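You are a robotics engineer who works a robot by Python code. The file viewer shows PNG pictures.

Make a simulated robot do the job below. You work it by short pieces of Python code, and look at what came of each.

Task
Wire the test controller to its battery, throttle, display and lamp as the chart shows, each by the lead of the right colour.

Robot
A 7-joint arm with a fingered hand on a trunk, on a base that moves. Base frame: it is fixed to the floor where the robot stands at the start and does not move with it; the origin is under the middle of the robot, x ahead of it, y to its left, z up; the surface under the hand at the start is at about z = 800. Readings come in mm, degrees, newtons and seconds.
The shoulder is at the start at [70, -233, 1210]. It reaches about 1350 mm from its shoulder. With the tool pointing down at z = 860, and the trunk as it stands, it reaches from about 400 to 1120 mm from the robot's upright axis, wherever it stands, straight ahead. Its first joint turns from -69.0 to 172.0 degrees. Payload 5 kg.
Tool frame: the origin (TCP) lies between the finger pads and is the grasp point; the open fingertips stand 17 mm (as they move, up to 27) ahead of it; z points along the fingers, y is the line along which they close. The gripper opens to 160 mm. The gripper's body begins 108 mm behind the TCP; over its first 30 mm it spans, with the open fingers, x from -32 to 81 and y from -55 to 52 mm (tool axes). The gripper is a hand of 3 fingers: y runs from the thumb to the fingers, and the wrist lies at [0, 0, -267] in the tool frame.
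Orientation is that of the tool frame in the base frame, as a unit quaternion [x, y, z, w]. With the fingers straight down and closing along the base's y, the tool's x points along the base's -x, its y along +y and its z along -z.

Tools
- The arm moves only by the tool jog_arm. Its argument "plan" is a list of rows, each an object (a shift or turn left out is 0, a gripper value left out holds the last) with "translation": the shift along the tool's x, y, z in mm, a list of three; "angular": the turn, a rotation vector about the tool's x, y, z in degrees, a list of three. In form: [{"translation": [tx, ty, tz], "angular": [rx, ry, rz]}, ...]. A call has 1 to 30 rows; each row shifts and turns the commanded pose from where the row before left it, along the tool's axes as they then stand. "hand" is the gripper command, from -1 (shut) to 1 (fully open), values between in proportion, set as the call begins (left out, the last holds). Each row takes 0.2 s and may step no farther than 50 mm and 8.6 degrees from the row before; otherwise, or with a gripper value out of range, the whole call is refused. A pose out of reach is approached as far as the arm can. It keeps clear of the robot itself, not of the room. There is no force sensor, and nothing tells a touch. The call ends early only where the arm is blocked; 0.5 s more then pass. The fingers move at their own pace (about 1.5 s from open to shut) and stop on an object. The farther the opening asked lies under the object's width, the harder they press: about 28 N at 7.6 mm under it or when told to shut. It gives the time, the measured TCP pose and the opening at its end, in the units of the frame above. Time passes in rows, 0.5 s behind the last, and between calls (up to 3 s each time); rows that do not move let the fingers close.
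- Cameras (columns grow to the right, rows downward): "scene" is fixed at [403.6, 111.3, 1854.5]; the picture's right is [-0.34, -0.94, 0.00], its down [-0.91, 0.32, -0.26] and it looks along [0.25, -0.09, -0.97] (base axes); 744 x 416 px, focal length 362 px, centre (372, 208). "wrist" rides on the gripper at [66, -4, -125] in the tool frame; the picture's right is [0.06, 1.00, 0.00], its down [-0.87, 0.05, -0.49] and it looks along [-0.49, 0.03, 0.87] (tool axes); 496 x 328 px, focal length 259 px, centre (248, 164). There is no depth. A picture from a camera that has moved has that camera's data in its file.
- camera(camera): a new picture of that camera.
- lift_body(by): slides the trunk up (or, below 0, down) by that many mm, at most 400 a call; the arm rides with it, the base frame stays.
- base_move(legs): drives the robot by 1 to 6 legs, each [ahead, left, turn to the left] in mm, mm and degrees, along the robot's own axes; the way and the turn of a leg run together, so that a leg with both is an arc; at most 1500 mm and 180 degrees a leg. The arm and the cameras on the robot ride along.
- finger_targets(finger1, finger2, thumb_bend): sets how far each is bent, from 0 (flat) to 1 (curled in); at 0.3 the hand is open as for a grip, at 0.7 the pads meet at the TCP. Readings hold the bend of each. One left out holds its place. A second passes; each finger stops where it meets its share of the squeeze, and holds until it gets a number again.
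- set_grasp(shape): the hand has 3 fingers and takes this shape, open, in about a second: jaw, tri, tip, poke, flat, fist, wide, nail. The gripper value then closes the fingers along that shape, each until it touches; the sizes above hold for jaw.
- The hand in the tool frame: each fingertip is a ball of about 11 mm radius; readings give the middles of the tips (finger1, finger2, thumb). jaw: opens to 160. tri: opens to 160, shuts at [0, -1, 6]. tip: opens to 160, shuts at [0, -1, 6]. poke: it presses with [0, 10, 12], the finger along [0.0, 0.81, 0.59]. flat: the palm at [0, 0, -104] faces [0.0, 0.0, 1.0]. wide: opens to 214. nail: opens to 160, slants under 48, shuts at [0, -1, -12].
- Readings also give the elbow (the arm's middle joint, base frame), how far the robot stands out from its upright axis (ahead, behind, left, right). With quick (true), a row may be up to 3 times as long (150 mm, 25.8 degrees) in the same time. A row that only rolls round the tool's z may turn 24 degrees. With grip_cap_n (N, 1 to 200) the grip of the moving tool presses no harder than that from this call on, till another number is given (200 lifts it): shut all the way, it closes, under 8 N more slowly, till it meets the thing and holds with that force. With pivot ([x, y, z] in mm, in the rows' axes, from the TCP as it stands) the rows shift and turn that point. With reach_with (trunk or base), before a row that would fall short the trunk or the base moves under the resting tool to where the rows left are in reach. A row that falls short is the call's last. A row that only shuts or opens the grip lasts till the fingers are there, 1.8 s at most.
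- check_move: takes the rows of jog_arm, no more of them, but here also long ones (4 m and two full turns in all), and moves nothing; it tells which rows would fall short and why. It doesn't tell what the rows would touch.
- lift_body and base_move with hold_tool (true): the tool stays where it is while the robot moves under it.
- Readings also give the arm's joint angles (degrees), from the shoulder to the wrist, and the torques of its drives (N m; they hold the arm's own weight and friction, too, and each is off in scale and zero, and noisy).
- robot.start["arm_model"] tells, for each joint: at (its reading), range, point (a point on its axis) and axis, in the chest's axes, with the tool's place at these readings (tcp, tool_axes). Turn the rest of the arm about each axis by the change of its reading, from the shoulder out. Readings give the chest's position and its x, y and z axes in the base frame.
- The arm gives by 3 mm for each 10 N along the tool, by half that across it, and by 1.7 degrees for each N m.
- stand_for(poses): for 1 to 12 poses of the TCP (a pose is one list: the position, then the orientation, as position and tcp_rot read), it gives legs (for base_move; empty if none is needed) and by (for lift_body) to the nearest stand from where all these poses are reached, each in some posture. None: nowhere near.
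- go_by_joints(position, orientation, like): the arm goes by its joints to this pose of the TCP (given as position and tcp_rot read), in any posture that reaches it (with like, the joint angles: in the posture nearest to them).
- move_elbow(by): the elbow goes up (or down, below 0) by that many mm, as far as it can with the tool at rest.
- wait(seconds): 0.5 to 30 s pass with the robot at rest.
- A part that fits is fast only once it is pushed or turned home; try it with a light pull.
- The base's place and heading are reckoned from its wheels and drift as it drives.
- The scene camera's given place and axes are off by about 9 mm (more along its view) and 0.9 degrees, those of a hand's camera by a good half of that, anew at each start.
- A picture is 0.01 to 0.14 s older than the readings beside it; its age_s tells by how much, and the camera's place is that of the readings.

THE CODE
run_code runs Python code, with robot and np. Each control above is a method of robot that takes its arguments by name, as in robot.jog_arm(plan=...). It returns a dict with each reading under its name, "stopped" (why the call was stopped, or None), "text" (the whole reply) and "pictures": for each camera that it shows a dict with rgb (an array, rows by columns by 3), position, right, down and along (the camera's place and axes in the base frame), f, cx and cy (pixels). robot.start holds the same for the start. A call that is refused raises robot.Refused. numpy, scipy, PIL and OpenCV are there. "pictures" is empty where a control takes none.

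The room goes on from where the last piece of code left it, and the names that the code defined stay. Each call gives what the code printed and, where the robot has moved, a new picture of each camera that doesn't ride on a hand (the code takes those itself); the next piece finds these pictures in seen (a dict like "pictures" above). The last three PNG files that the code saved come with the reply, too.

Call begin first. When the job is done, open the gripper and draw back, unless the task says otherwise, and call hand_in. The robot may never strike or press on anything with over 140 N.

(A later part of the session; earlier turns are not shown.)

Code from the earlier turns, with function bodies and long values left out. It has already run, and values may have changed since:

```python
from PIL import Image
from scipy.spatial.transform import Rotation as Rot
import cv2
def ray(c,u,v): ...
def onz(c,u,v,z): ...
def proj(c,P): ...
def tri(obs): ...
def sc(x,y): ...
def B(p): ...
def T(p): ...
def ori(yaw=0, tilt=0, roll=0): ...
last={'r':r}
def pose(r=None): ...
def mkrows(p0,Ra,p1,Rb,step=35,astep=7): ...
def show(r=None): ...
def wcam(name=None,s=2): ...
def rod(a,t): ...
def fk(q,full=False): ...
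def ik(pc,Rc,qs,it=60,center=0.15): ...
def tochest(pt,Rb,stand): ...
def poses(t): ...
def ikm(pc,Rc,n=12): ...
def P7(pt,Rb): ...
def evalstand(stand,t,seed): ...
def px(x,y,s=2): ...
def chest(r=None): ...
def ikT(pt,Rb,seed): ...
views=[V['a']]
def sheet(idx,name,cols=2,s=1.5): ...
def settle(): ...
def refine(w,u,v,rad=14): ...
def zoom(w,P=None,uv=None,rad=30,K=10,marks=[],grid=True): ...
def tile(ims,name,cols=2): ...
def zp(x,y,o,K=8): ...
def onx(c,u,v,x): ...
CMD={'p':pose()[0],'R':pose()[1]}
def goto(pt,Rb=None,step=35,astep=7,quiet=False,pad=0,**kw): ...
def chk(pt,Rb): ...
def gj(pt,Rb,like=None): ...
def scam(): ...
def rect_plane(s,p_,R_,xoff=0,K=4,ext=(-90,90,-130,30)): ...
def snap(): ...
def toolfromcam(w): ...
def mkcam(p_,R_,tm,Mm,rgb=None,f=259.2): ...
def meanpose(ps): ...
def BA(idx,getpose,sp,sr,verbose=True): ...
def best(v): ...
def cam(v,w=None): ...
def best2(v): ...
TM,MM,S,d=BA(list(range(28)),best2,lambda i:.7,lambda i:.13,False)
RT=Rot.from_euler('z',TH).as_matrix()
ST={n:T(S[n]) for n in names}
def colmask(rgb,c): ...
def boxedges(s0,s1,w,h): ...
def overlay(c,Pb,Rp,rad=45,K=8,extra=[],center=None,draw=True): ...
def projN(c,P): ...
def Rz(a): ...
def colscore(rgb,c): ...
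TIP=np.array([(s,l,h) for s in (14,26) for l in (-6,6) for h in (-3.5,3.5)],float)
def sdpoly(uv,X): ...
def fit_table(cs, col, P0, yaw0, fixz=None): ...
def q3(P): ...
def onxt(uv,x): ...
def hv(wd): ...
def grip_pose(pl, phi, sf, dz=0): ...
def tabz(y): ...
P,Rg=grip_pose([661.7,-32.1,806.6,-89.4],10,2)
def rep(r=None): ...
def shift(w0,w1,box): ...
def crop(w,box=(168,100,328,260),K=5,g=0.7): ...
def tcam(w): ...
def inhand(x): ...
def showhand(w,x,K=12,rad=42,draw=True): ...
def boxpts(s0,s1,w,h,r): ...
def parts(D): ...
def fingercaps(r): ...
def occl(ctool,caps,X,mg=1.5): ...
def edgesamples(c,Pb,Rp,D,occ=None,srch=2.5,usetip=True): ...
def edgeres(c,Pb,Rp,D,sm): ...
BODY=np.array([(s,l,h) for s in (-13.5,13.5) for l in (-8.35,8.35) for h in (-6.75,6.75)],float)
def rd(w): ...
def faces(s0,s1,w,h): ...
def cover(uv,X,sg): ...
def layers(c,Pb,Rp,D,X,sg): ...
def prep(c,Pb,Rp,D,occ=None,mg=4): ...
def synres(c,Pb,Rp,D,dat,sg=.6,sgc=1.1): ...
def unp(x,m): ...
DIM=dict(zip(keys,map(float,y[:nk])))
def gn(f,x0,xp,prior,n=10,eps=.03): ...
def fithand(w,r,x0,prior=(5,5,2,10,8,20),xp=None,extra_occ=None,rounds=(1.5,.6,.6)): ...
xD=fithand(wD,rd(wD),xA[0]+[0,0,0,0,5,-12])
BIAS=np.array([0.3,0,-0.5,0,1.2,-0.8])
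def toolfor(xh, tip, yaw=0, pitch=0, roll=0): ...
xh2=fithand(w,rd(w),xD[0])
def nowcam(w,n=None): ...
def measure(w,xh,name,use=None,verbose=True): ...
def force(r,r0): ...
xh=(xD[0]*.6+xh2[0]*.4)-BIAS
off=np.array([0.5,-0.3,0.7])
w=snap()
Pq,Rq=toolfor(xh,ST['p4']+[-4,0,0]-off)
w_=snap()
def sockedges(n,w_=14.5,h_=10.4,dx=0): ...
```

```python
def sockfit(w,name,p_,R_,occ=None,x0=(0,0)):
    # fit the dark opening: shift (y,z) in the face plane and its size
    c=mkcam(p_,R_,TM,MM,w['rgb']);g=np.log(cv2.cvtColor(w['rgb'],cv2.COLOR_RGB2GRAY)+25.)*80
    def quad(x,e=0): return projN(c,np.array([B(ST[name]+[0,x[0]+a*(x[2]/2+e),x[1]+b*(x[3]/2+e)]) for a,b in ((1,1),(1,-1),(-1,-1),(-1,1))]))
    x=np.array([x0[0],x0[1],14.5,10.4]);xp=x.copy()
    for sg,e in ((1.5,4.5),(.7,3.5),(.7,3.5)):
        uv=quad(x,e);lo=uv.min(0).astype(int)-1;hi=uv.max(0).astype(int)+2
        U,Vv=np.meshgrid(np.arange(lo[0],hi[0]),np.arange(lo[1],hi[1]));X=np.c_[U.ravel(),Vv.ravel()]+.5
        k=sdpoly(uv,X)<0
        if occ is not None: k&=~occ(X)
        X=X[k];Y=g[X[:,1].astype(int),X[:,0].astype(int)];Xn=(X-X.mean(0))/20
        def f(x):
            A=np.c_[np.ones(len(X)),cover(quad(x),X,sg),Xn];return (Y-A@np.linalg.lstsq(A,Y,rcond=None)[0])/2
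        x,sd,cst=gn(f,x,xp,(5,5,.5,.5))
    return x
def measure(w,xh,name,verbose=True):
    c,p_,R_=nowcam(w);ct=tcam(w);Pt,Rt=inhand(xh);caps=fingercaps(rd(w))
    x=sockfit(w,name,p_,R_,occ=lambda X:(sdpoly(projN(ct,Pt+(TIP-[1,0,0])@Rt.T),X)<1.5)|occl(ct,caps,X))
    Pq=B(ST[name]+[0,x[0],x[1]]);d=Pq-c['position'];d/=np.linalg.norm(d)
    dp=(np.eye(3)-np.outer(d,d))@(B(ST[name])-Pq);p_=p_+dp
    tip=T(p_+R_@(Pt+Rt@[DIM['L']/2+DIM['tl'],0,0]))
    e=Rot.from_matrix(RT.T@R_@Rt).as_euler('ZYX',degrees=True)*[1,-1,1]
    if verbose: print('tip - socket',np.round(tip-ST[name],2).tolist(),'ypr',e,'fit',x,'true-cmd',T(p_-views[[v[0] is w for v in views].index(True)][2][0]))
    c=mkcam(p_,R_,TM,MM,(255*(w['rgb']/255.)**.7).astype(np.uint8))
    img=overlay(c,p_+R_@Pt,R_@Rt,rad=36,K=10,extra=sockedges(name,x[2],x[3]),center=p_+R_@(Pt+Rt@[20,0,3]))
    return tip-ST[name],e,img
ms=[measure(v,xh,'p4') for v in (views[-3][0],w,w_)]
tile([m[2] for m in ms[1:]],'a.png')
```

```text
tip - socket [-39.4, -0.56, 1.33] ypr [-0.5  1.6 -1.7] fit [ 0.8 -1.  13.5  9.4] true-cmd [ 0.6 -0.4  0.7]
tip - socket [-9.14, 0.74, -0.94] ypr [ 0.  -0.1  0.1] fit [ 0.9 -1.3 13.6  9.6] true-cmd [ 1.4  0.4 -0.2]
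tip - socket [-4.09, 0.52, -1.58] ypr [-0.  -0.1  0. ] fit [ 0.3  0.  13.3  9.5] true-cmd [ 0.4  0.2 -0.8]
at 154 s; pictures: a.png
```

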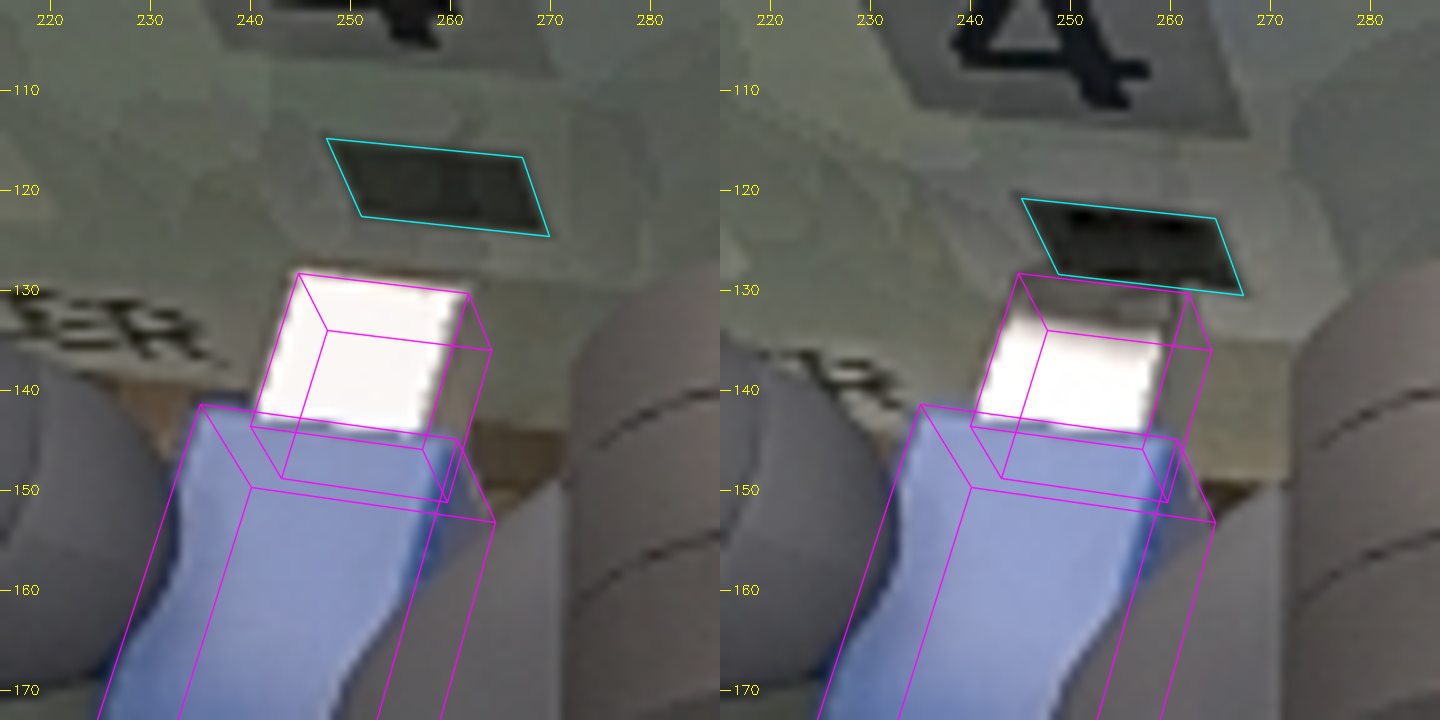

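```python
def nudge(d,pad=1,step=3): return goto(T(CMD['p'])+np.array(d,float),CMD['R'],step=step,pad=pad,quiet=True)
nudge([1,-0.6,1.2]);r0=last['r'];w=snap();m=measure(w,xh,'p4');ims=[crop(w,(218,100,288,170),7)]
adv=-3
for i in range(5):
    nudge([1.5,0,0]);adv+=1.5;F=force(last['r'],r0);print(adv,'F',F,last['r']['gripper_width']);w=snap();ims.append(crop(w,(218,100,288,170),7))
    if np.linalg.norm(F)>6: break
tile(ims,'a.png',3)
```

```text
tip - socket [-3.22, -0.05, -0.54] ypr [-0.  -0.1  0.1] fit [ 0.2  0.5 13.   9.6] true-cmd [ 0.3  0.2 -1. ]
-1.5 F [ 0.1  0.1 -0.1] 8.6
0.0 F [0.3 0.2 0.2] 8.6
1.5 F [ 1.  -0.2  0.3] 8.7
3.0 F [ 1.9 -0.2  1.6] 8.6
4.5 F [2.8 0.2 1.4] 8.4
at 158 s; pictures: scene, a.png
```

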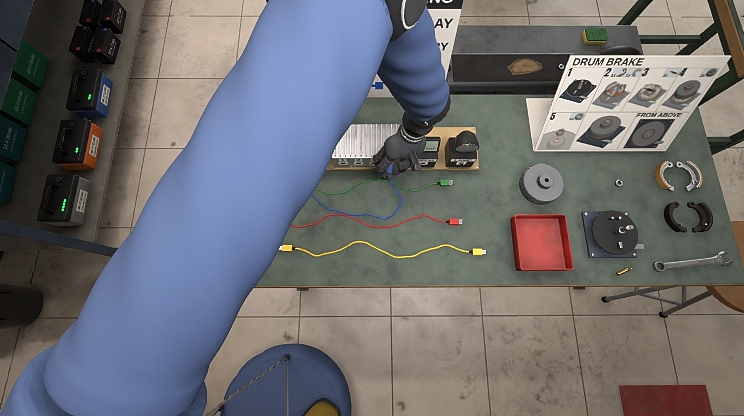

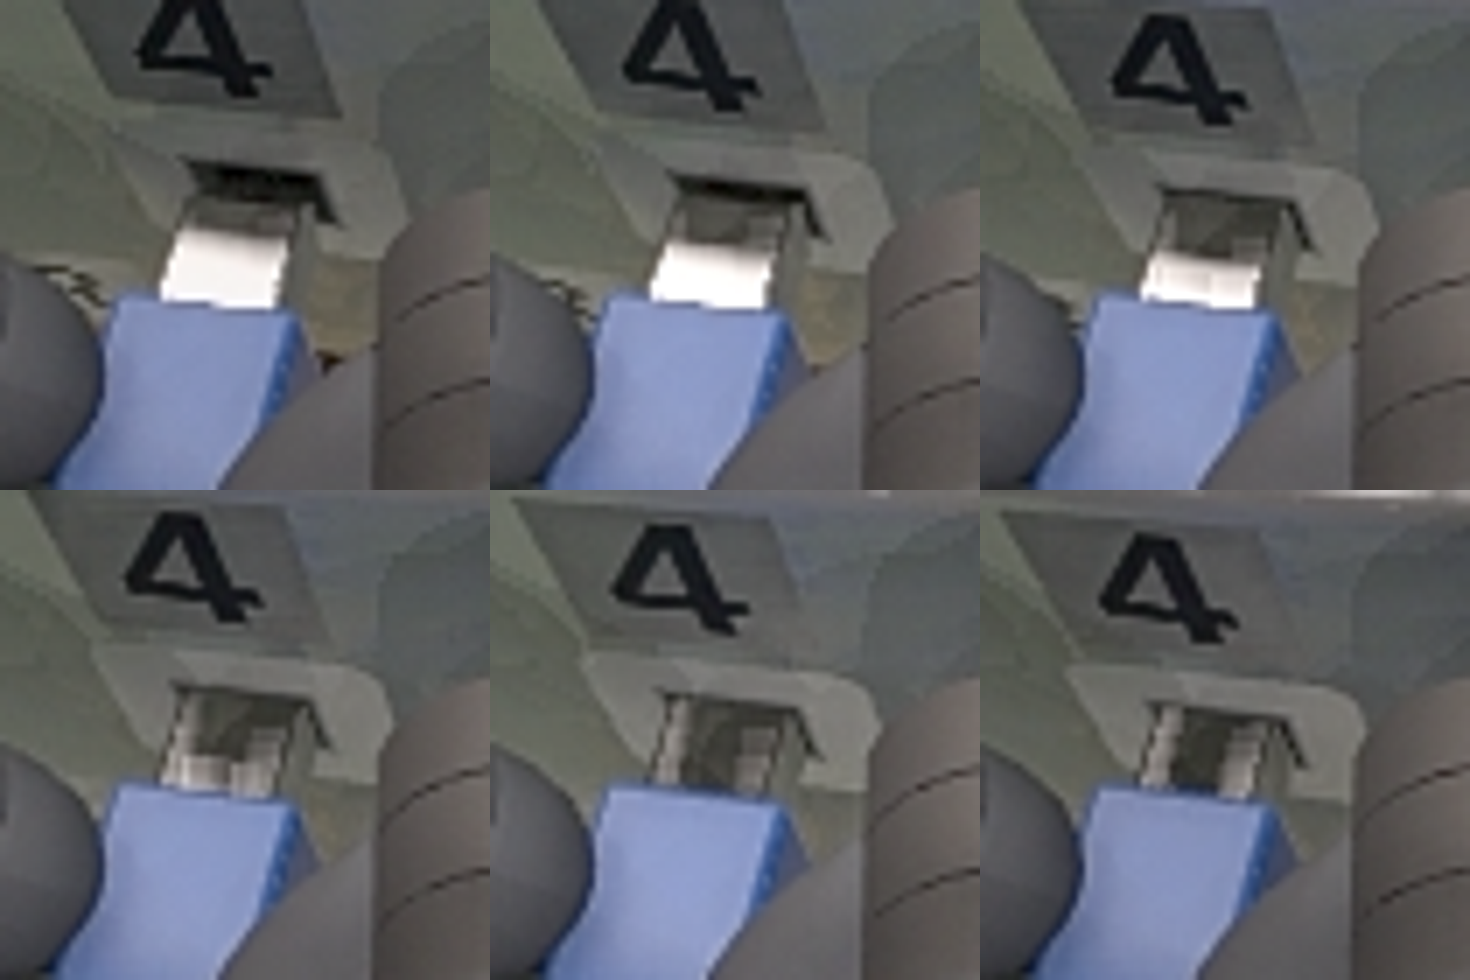

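```python
ims=[]
for i in range(6):
    nudge([1.5,0,-0.3 if i==0 else 0]);adv+=1.5;F=force(last['r'],r0);print(adv,'F',F,last['r']['gripper_width']);w=snap();ims.append(crop(w,(213,105,293,195),6))
    if np.linalg.norm(F)>9: break
tile(ims,'a.png',3)
```

```text
6.0 F [3.5 0.9 1.7] 8.4
7.5 F [4.8 0.7 2. ] 8.3
9.0 F [ 5.9 -0.6  3.4] 8.3
10.5 F [ 7.3 -0.4  4.6] 8.3
12.0 F [ 9.3 -1.1  5.2] 8.3
at 160 s; pictures: scene, a.png
```

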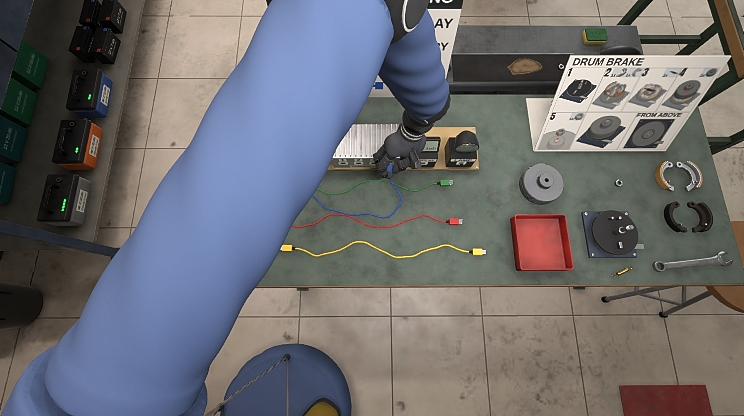

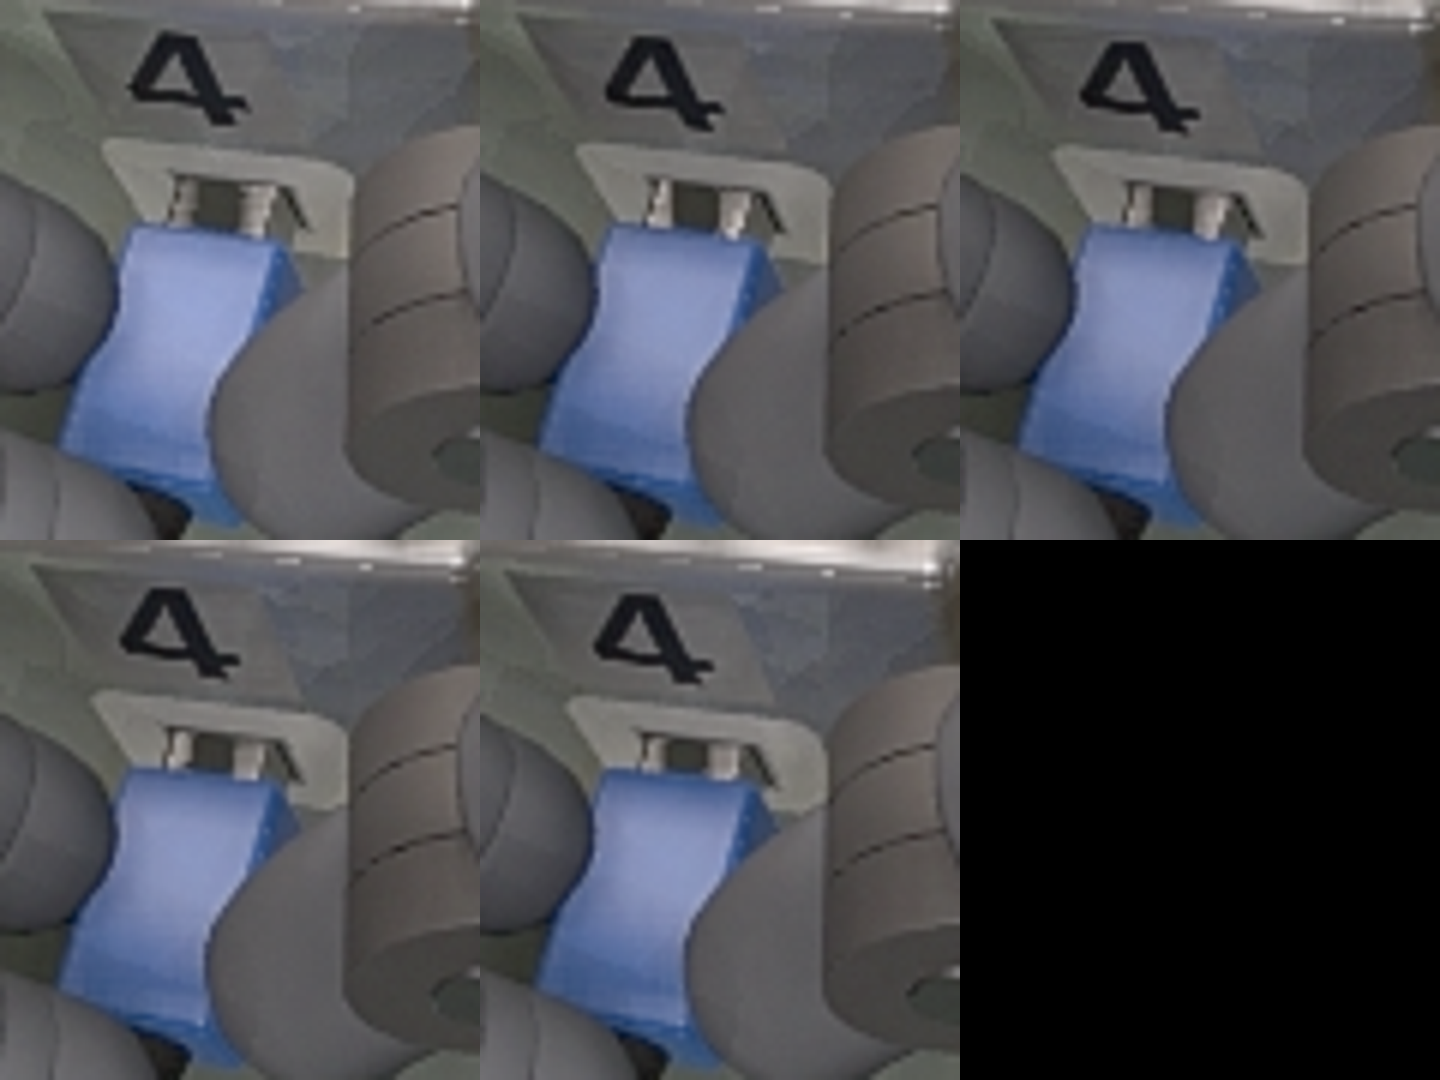

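```python
def st():
    r=last['r'];print('F',force(r,r0),'err',T(pose(r)[0]-CMD['p']),'rot',T(np.degrees(Rot.from_matrix(pose(r)[1]@CMD['R'].T).as_rotvec())),'w',r['gripper_width'],'dtq',np.round(np.array(r['joint torques'])-r0['joint torques'],2).tolist())
st();ims=[]
for i in range(3):
    nudge([0,0,-0.7]);st();w=snap();ims.append(crop(w,(213,105,293,195),6))
tile(ims,'a.png',3);wcam('b.png',3)
```

```text
F [ 9.3 -1.1  5.2] err [-4.  -0.2 -0.8] rot [0.2 0.6 0.1] w 8.3 dtq [3.51, 7.86, 3.62, -8.29, 1.24, -2.07, -0.05]
F [ 9.3 -1.4  4.3] err [-3.6  1.3 -0.5] rot [0.2 0.6 0.1] w 8.3 dtq [3.39, 7.89, 3.02, -7.7, 1.14, -2.18, 0.06]
F [ 9.4 -1.2  3.4] err [-3.5  1.3  0.2] rot [0.1 0.5 0.1] w 8.3 dtq [2.99, 7.63, 3.58, -7.56, 1.14, -2.23, 0.04]
F [10.8 -1.1  3.4] err [-3.5  1.4  0.7] rot [ 0.   0.6 -0.1] w 8.3 dtq [4.11, 7.02, 4.11, -9.28, 1.37, -2.51, -0.01]
at 162 s; pictures: scene, a.png, b.png
```

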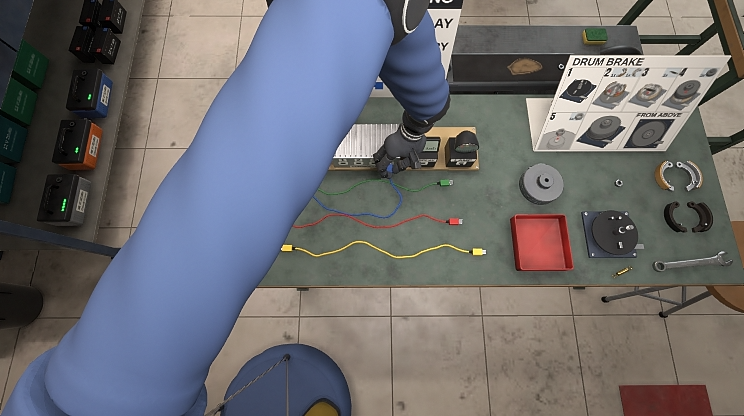

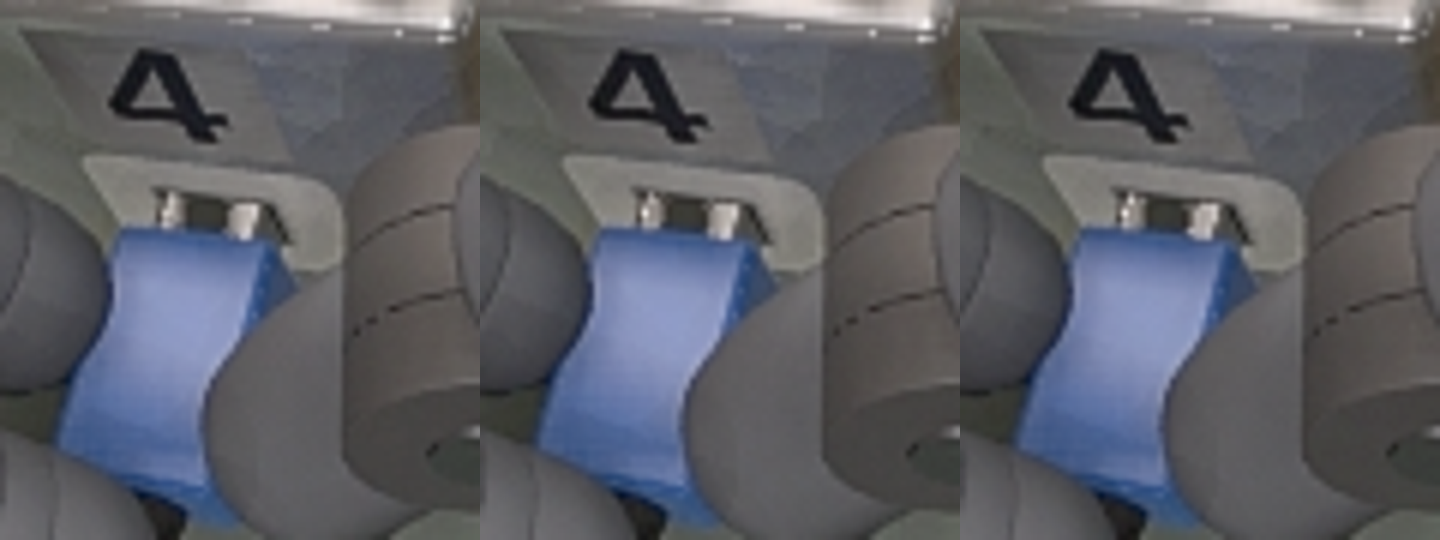

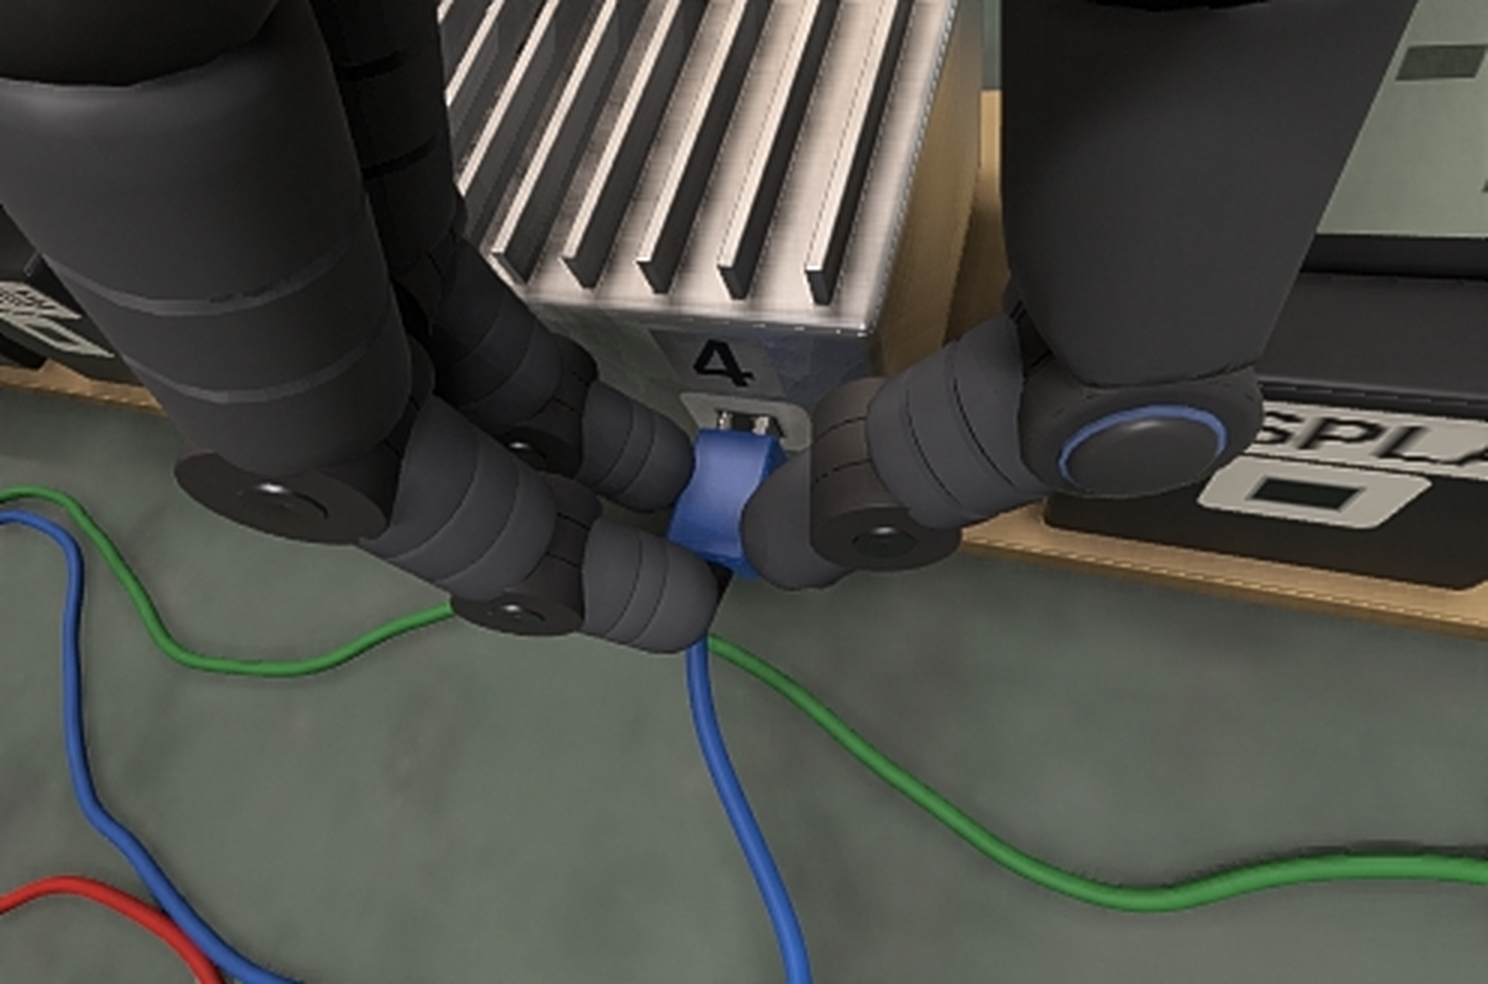

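```python
ims=[]
for i in range(6):
    nudge([1.5,0,0]);adv+=1.5;print(adv,end=' ');st();w=snap();ims.append(crop(w,(213,105,293,195),6))
    if np.linalg.norm(force(last['r'],r0))>18: break
tile(ims,'a.png',3)
```

```text
13.5 F [13.4 -2.3  4.7] err [-4.8  1.2  0.7] rot [ 0.1  0.5 -0.2] w 7.9 dtq [3.87, 8.36, 4.39, -12.42, 1.49, -3.18, -0.06]
15.0 F [15.7 -3.4  5.8] err [-6.2  1.1  0.6] rot [-0.   0.4 -0.2] w 7.8 dtq [4.71, 10.6, 4.87, -14.66, 1.5, -3.82, -0.07]
16.5 F [17.9 -3.9  7.4] err [-8.  -0.7  0.6] rot [-0.2  0.5 -0.3] w 8.7 dtq [5.14, 11.95, 5.13, -17.06, 1.75, -4.3, -0.05]
at 163 s; pictures: scene, a.png
```

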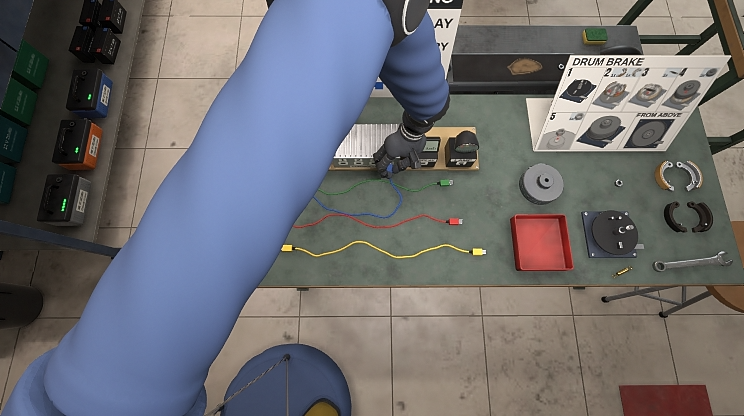

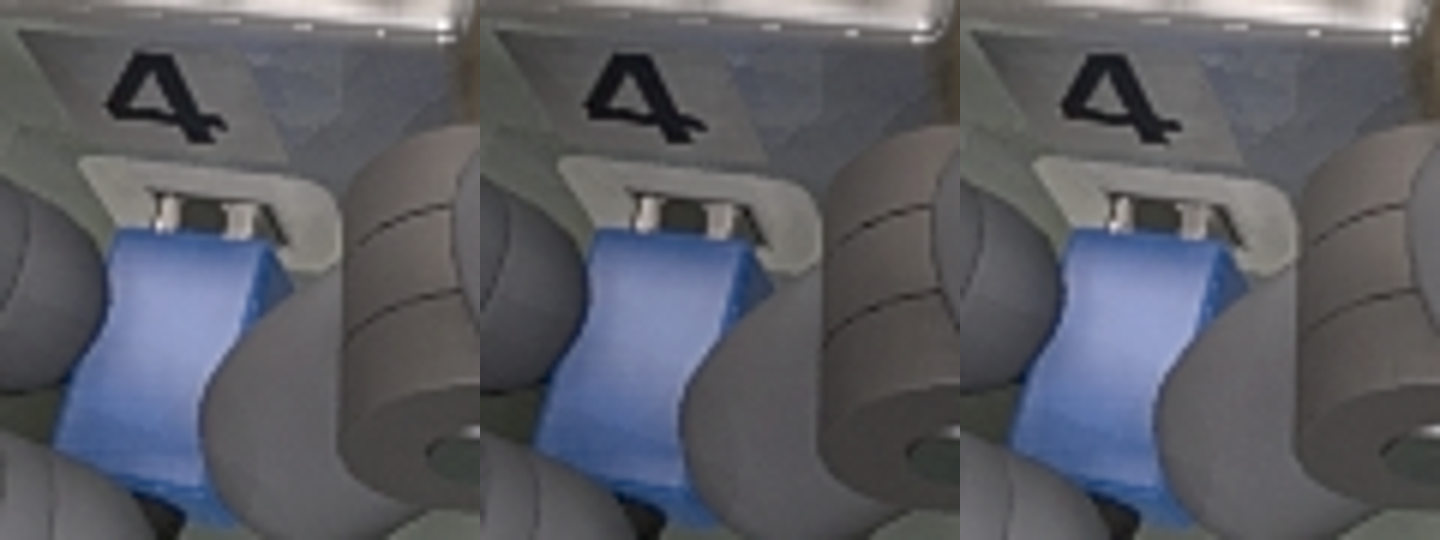

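```python
rL=last['r'];pL,RL=pose(rL)
nudge([-5,0,0]);adv-=5;st()
def wrench(r,r0):
    q=np.array(r['joint angles']);c,A=chest(r);p_,R_,pts,axs=fk(q,True)
    J=np.c_[np.cross(axs,p_-pts)/1000,axs];dt=np.array(r['joint torques'])-np.array(r0['joint torques']);sig=np.array([.4,.8,.35,.4,.07,.07,.06])
    W=np.linalg.lstsq(J/sig[:,None],dt/sig,rcond=None)[0];return T(A@W[:3]),np.round(T(A@W[3:]),2).tolist()
print(wrench(rL,r0))
for n,P_ in dict(ff=(-15,17.3,6),fdist=(-15,37.3,-9.5),fknuck=(-15,54,-46),thumb=(0,-15.3,5),tdist=(0,-27,-19),tknuck=(0,-51,-52),palm=(-35,0,-104)).items(): print(n,T(pL+RL@np.array(P_)))
for n,obs in dict(dispTL=[(5,346,40),(6,942-744,37),(8,237,144)],dispBoxFL=[(5,346,149),(6,945-744,143),(8,229,222)],dispScreenBL=[(5,347,127),(6,951-744,122),(8,236,211)],lampTop=[(6,1218-744,0),(8,468,112)],ctrlTR=[(4,1230-744,634-492),(5,303,139),(10,577,636-492)],fin=[(4,1220-744,610-492),(5,291,115)],batTR=[(0,795/2,268/2),(13,1112-744,197)],thrTR=[(1,450,157),(13,1287-744,231)]).items():
    P_,res=tri([(cam(views[i]),*px(x_,y_,1.5)) for i,x_,y_ in obs]);print(n,T(P_),np.abs(res).max())
s=scam();Image.fromarray(s['rgb']).crop((360,110,460,200)).resize((1000,900),Image.BICUBIC).save('a.png')
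```

```text
F [ 9.5 -1.4  1.4] err [-3.2 -0.7  0.5] rot [-0.   0.3 -0.2] w 8.8 dtq [2.96, 5.51, 2.87, -7.7, 1.03, -2.39, -0.08]
(array([28.2, -9.1, -4.1]), [2.04, 2.94, 0.37])
ff [755.8 193.2 859.2]
fdist [754.2 208.9 878.9]
fknuck [756.6 217.1 918.2]
thumb [748.2 158.5 853.9]
tdist [754.4 142.4 874.2]
tknuck [764.6 112.7 900.2]
palm [796.2 158.3 958.9]
dispTL [814.1 118.7 925. ] 0.8
dispBoxFL [775.  116.4 879. ] 1.9
dispScreenBL [794.3 117.9 881.9] 1.8
lampTop [797.8 -35.5 951.5] 1.1
ctrlTR [783.5 145.4 881.3] 3.5
fin [798.5 152.3 887.2] 0.1
batTR [768.8 488.2 897. ] 0.8
thrTR [781.  377.1 875.7] 0.8
at 164 s; pictures: scene, a.png
```

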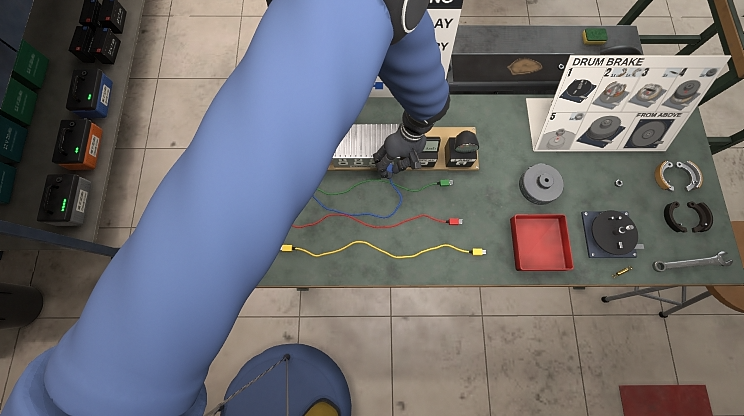

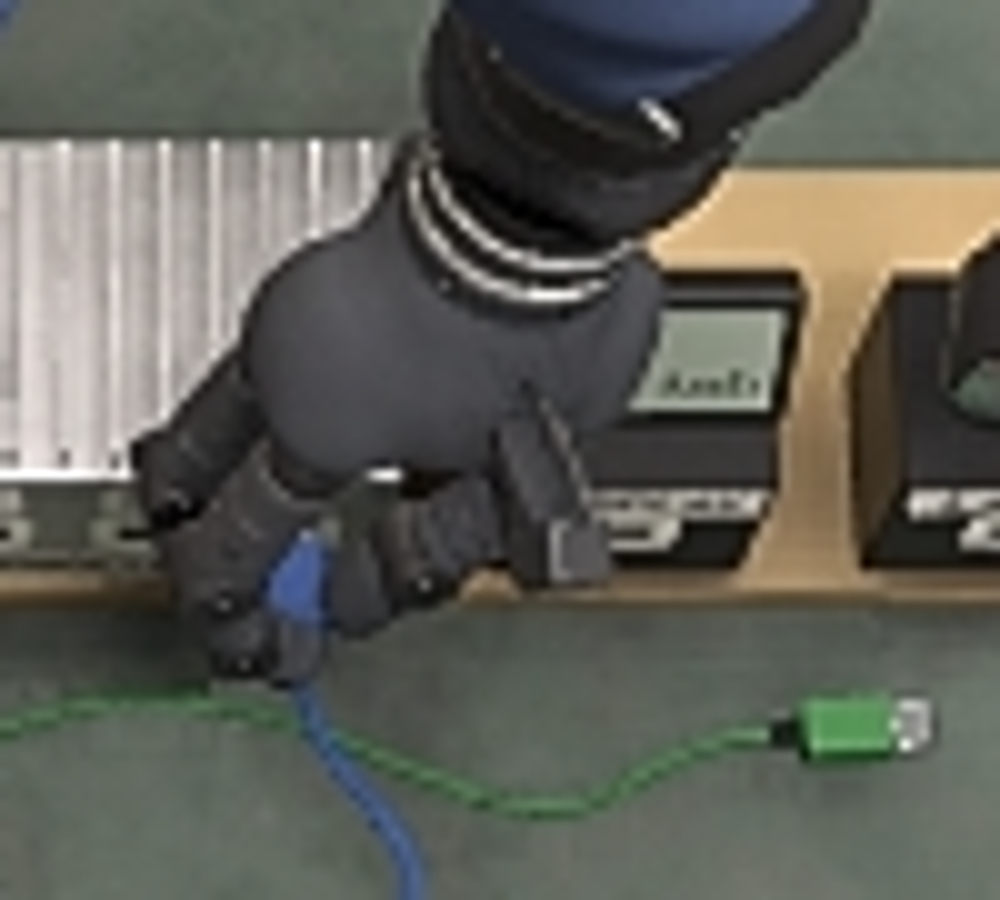

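```python
def rock(name,yaw=0,pitch=0,roll=0,d=(0,0,0),pad=1):
    dR=RT@Rot.from_euler('ZYX',[yaw,-pitch,roll],degrees=True).as_matrix()@RT.T
    piv=B(ST[name]+[3,0,0]);p_=piv+dR@(CMD['p']-piv)
    return goto(T(p_)+np.array(d,float),dR@CMD['R'],step=3,astep=1.5,pad=pad,quiet=True)
ims=[crop(snap(),(213,105,293,195),6)]
for i in range(2):
    rock('p4',pitch=-2);st();w=snap();ims.append(crop(w,(213,105,293,195),6))
tile(ims,'a.png',3)
```

```text
F [ 9.7 -3.   2.1] err [-5.1 -0.8  0.3] rot [-0.4 -0.1 -0.3] w 8.8 dtq [2.12, 6.32, 2.0, -8.54, 0.57, -2.57, -0.27]
F [10.5 -2.3  3.5] err [-3.6  0.3 -0.5] rot [-0.8 -0.2 -0.8] w 8.8 dtq [2.62, 7.17, 3.73, -9.53, 0.91, -2.53, -0.27]
at 166 s; pictures: scene, a.png
```

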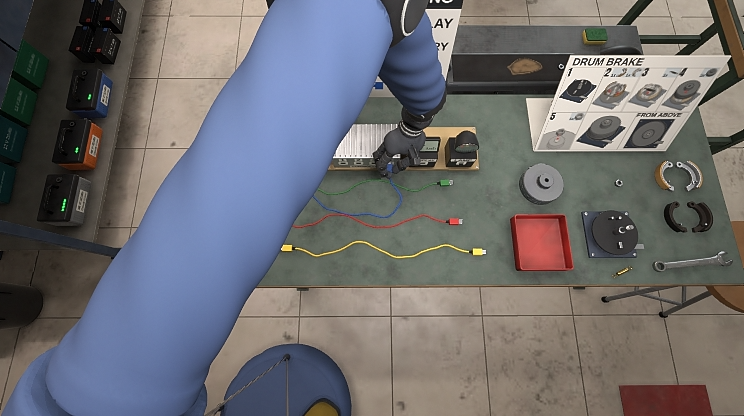

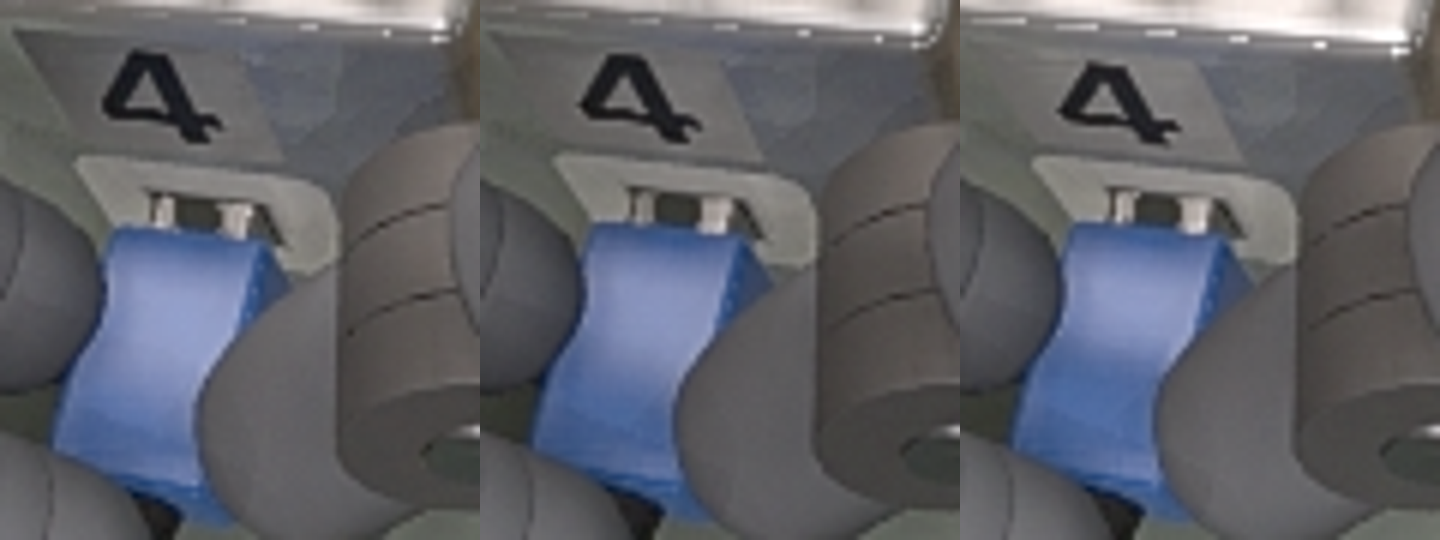

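```python
rock('p4',pitch=4);st();ims=[crop(snap(),(213,105,293,195),6)]
for i in range(5):
    nudge([-2,0,0]);adv-=2;print(adv,end=' ');st();w=snap();ims.append(crop(w,(213,105,293,195),6))
    if force(last['r'],r0)[0]<-3: break
tile(ims,'a.png',3)
```

```text
F [9.3 0.2 2.1] err [-1.8 -0.2  0.1] rot [-0.2  0.6 -0.3] w 8.6 dtq [3.95, 5.12, 4.44, -7.66, 1.48, -2.07, -0.05]
9.5 F [ 6.2  0.3 -1.4] err [-0.  -0.3 -0. ] rot [-0.2  0.5 -0.2] w 8.7 dtq [2.58, 1.27, 2.36, -4.45, 0.95, -1.52, -0.02]
7.5 F [ 1.5  0.7 -4.8] err [ 1.7 -0.4 -0.2] rot [-0.   0.3 -0.2] w 8.7 dtq [0.42, -2.59, 0.95, -0.07, 0.21, -0.53, -0.11]
5.5 F [-2.1  1.2 -5.3] err [ 2.4  0.1 -1.7] rot [ 0.   0.3 -0.1] w 9.3 dtq [-0.69, -3.31, -0.28, 3.65, -0.19, 0.29, -0.03]
3.5 F [-4.3  1.8 -4.6] err [4.9 0.9 0.1] rot [ 0.   0.1 -0.3] w 9.5 dtq [-1.14, -4.58, -0.4, 4.89, -0.36, 0.99, -0.08]
at 169 s; pictures: scene, a.png
```

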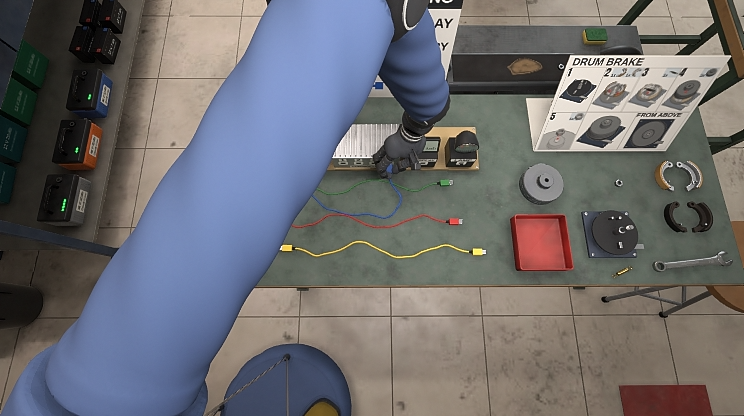

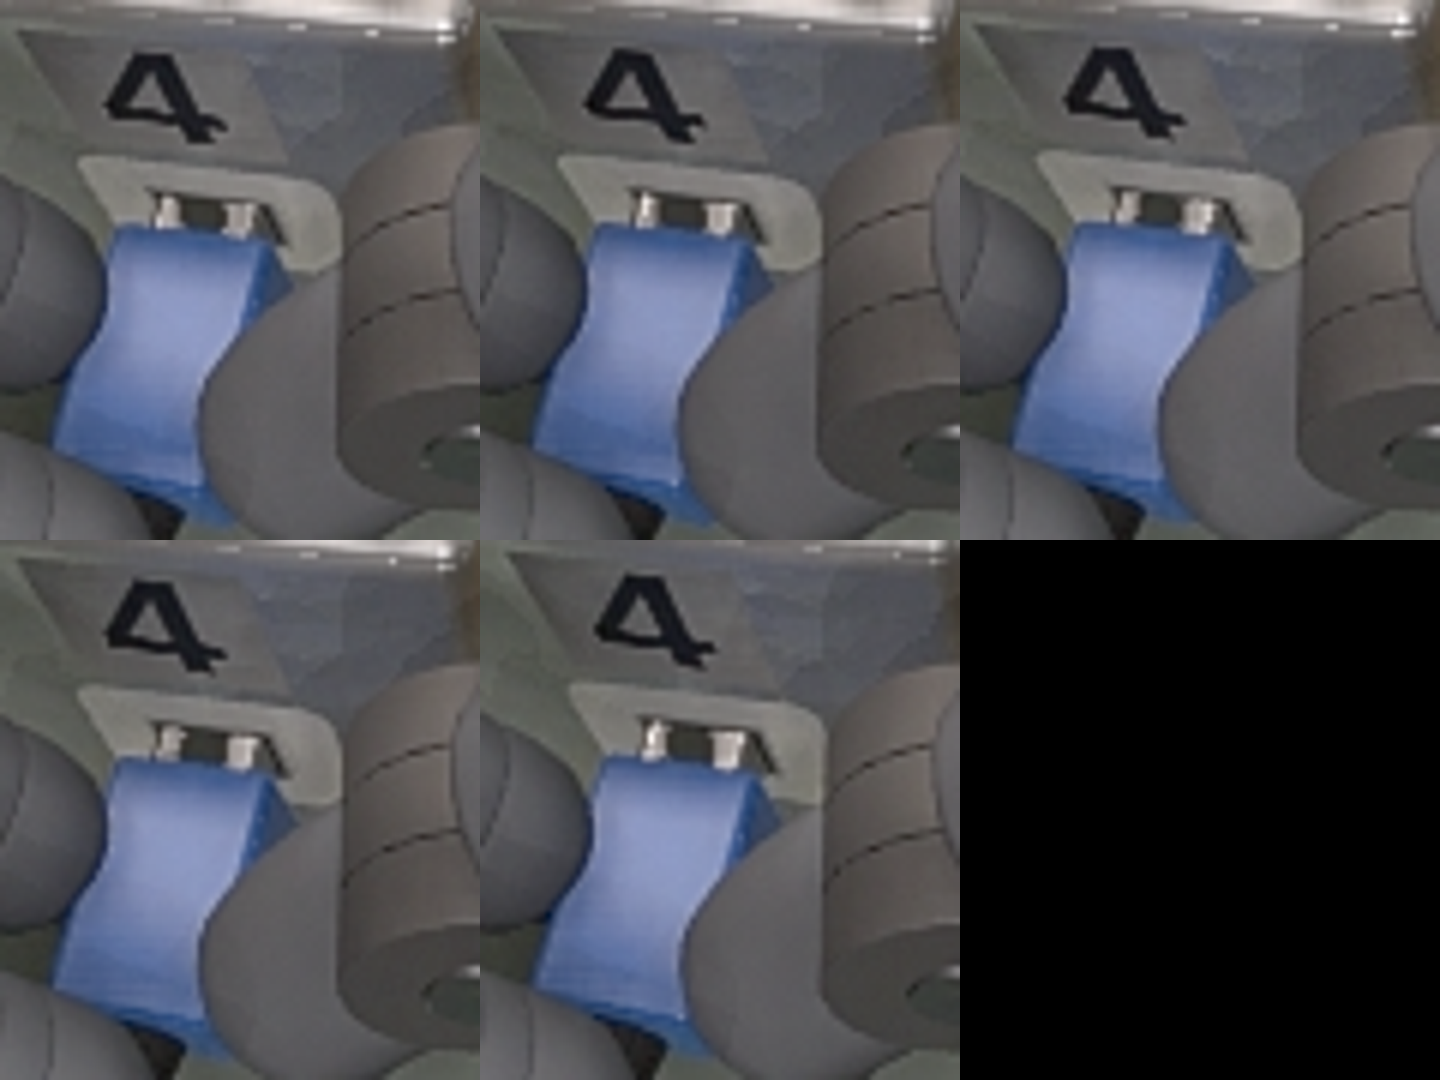

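```python
nudge([3.2,0,1.0]);adv+=3.2;st()
last['r']=robot.jog_arm(plan=[{}]*5,hand=hv(34));st();wE=snap()
nudge([-15,0,25],step=8)
goto([700,178,890],ori(0,0),step=12,astep=4,hand=hv(100),pad=3);wF=snap()
goto([690,150,875],ori(30,10),step=15,astep=5,pad=3);wG=snap()
goto([690,205,875],ori(-30,10),step=15,astep=5,pad=3);wH=snap()
def fitworld(ws,x0,prior=(4,3,3,8,8,10)):
    cs_=[nowcam(w)[0] for w in ws];x=np.r_[x0,np.zeros(3*len(ws))].astype(float);xp=x.copy()
    def ps(x,k): return B(x[:3]+x[6+3*k:9+3*k]),RT@Rot.from_euler('ZYX',[x[3],-x[4],x[5]],degrees=True).as_matrix()
    D=dict(DIM)
    for sg in (1.5,.6,.6):
        D['tl']=max(.2,771.2-x[0]-D['L']/2)
        dats=[]
        for k,(c,w) in enumerate(zip(cs_,ws)):
            ct=tcam(w);caps=fingercaps(rd(w));dats.append(prep(c,*ps(x,k),D,occ=lambda X:occl(ct,caps,X)|(sdpoly(projN(c,ps(x,k)[0]+(BODY-[1,0,0])@ps(x,k)[1].T),X)>(5 if sg>1 else 3.5)),mg=5))
        x,sd,cst=gn(lambda x:np.concatenate([synres(c,*ps(x,k),D,dats[k],sg,max(sg,1.1)) for k,c in enumerate(cs_)]),x,xp,np.r_[prior,[.5]*3*len(ws)],n=6)
    return x[:6],[overlay(dict(c,rgb=(255*(c['rgb']/255.)**.7).astype(np.uint8)),*ps(x,k),rad=35,K=7,draw=dr) for dr in (False,True) for k,c in enumerate(cs_)]
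xw,ims=fitworld([wF,wG,wH],[752.5,178.5,849.6,0,0,0]);print(xw,'gap',771.2-xw[0]-13.8);tile(ims,'a.png',3)
```

```text
F [ 0.2  0.4 -0.9] err [ 1.9  0.7 -0.8] rot [-0.   0.3 -0.2] w 8.6 dtq [-0.28, -0.28, 0.67, 0.12, 0.08, -0.05, -0.06]
F [ 3.2  1.3 -0. ] err [-1.2 -0.9 -1.8] rot [-0.3  0.3 -0.5] w 34.0 dtq [1.81, 1.23, 2.24, -1.87, 0.85, -0.61, -0.12]
T [700.9 178.9 890.3] yaw,roll,tilt [ 0.  -0.3 -0.4] w 98.2 q [-18.4, 114.5, -77.1, 105.4, 6.4, 7.7, 61.5] stop None
T [690.  150.  875.3] yaw,roll,tilt [30.1  0.1  9.9] w 98.2 q [-20.3, 111.3, -85.6, 105.1, 25.0, 0.4, 28.9] stop None
T [689.8 207.8 873.3] yaw,roll,tilt [-29.7  -0.2   9.6] w 98.2 q [-12.4, 113.2, -77.6, 112.4, 0.8, -9.8, 89.7] stop None
[754.1 178.3 848.   -1.5   4.1  -1.5] gap 3.3474444251063
at 181 s; pictures: scene, a.png
```

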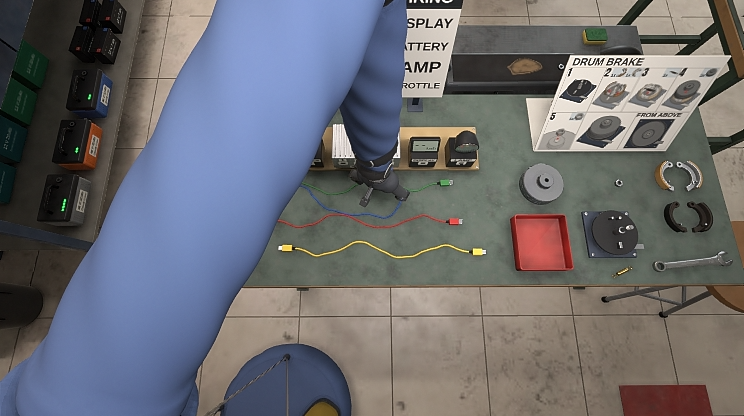

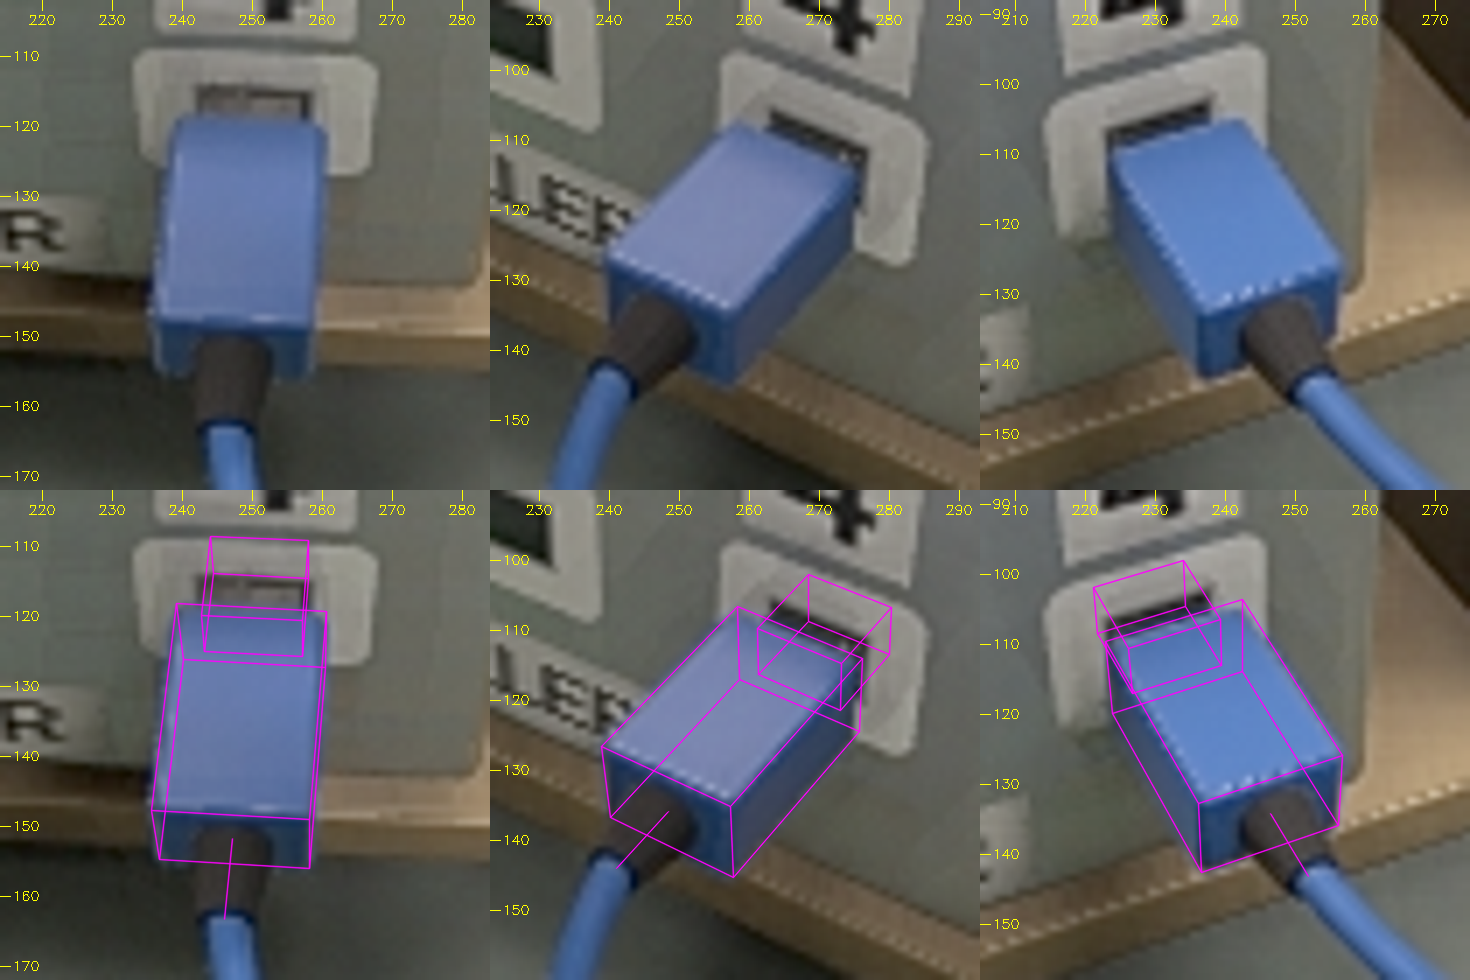

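```python
Pg,Rg2=grip_pose([xw[0],xw[1],xw[2],0],10,-4);Pg[2]=xw[2]+5.5;Rg2=ori(10,5);print(Pg)
goto([700,178,890],Rg2,step=15,astep=5,hand=hv(30),pad=3,quiet=True)
goto(Pg+[0,0,30],Rg2,step=10,quiet=True)
goto(Pg,Rg2,step=6,pad=2,quiet=True);r0=last['r'];w1=snap()
last['r']=robot.finger_targets(finger2=0.72,thumb_bend=0.72);st();print(last['r']['fingertips'],last['r']['bend']);w2=snap()
tile([crop(w1,K=4),crop(w2,K=4)],'a.png')
```

```text
[738.6 176.9 853.5]
F [-0.6  2.6 -2.8] err [ 1.6 -0.7 -1.9] rot [-0.1  0.1 -0.2] w 26.3 dtq [1.16, -2.32, 1.73, 2.35, 0.65, 0.54, 0.04]
[[15.1, 24.6, 5.5], [-15.3, 19.3, 7.7], [-0.3, -13.0, 4.7]] [0.63, 0.65, 0.7]
at 187 s; pictures: scene, a.png
```

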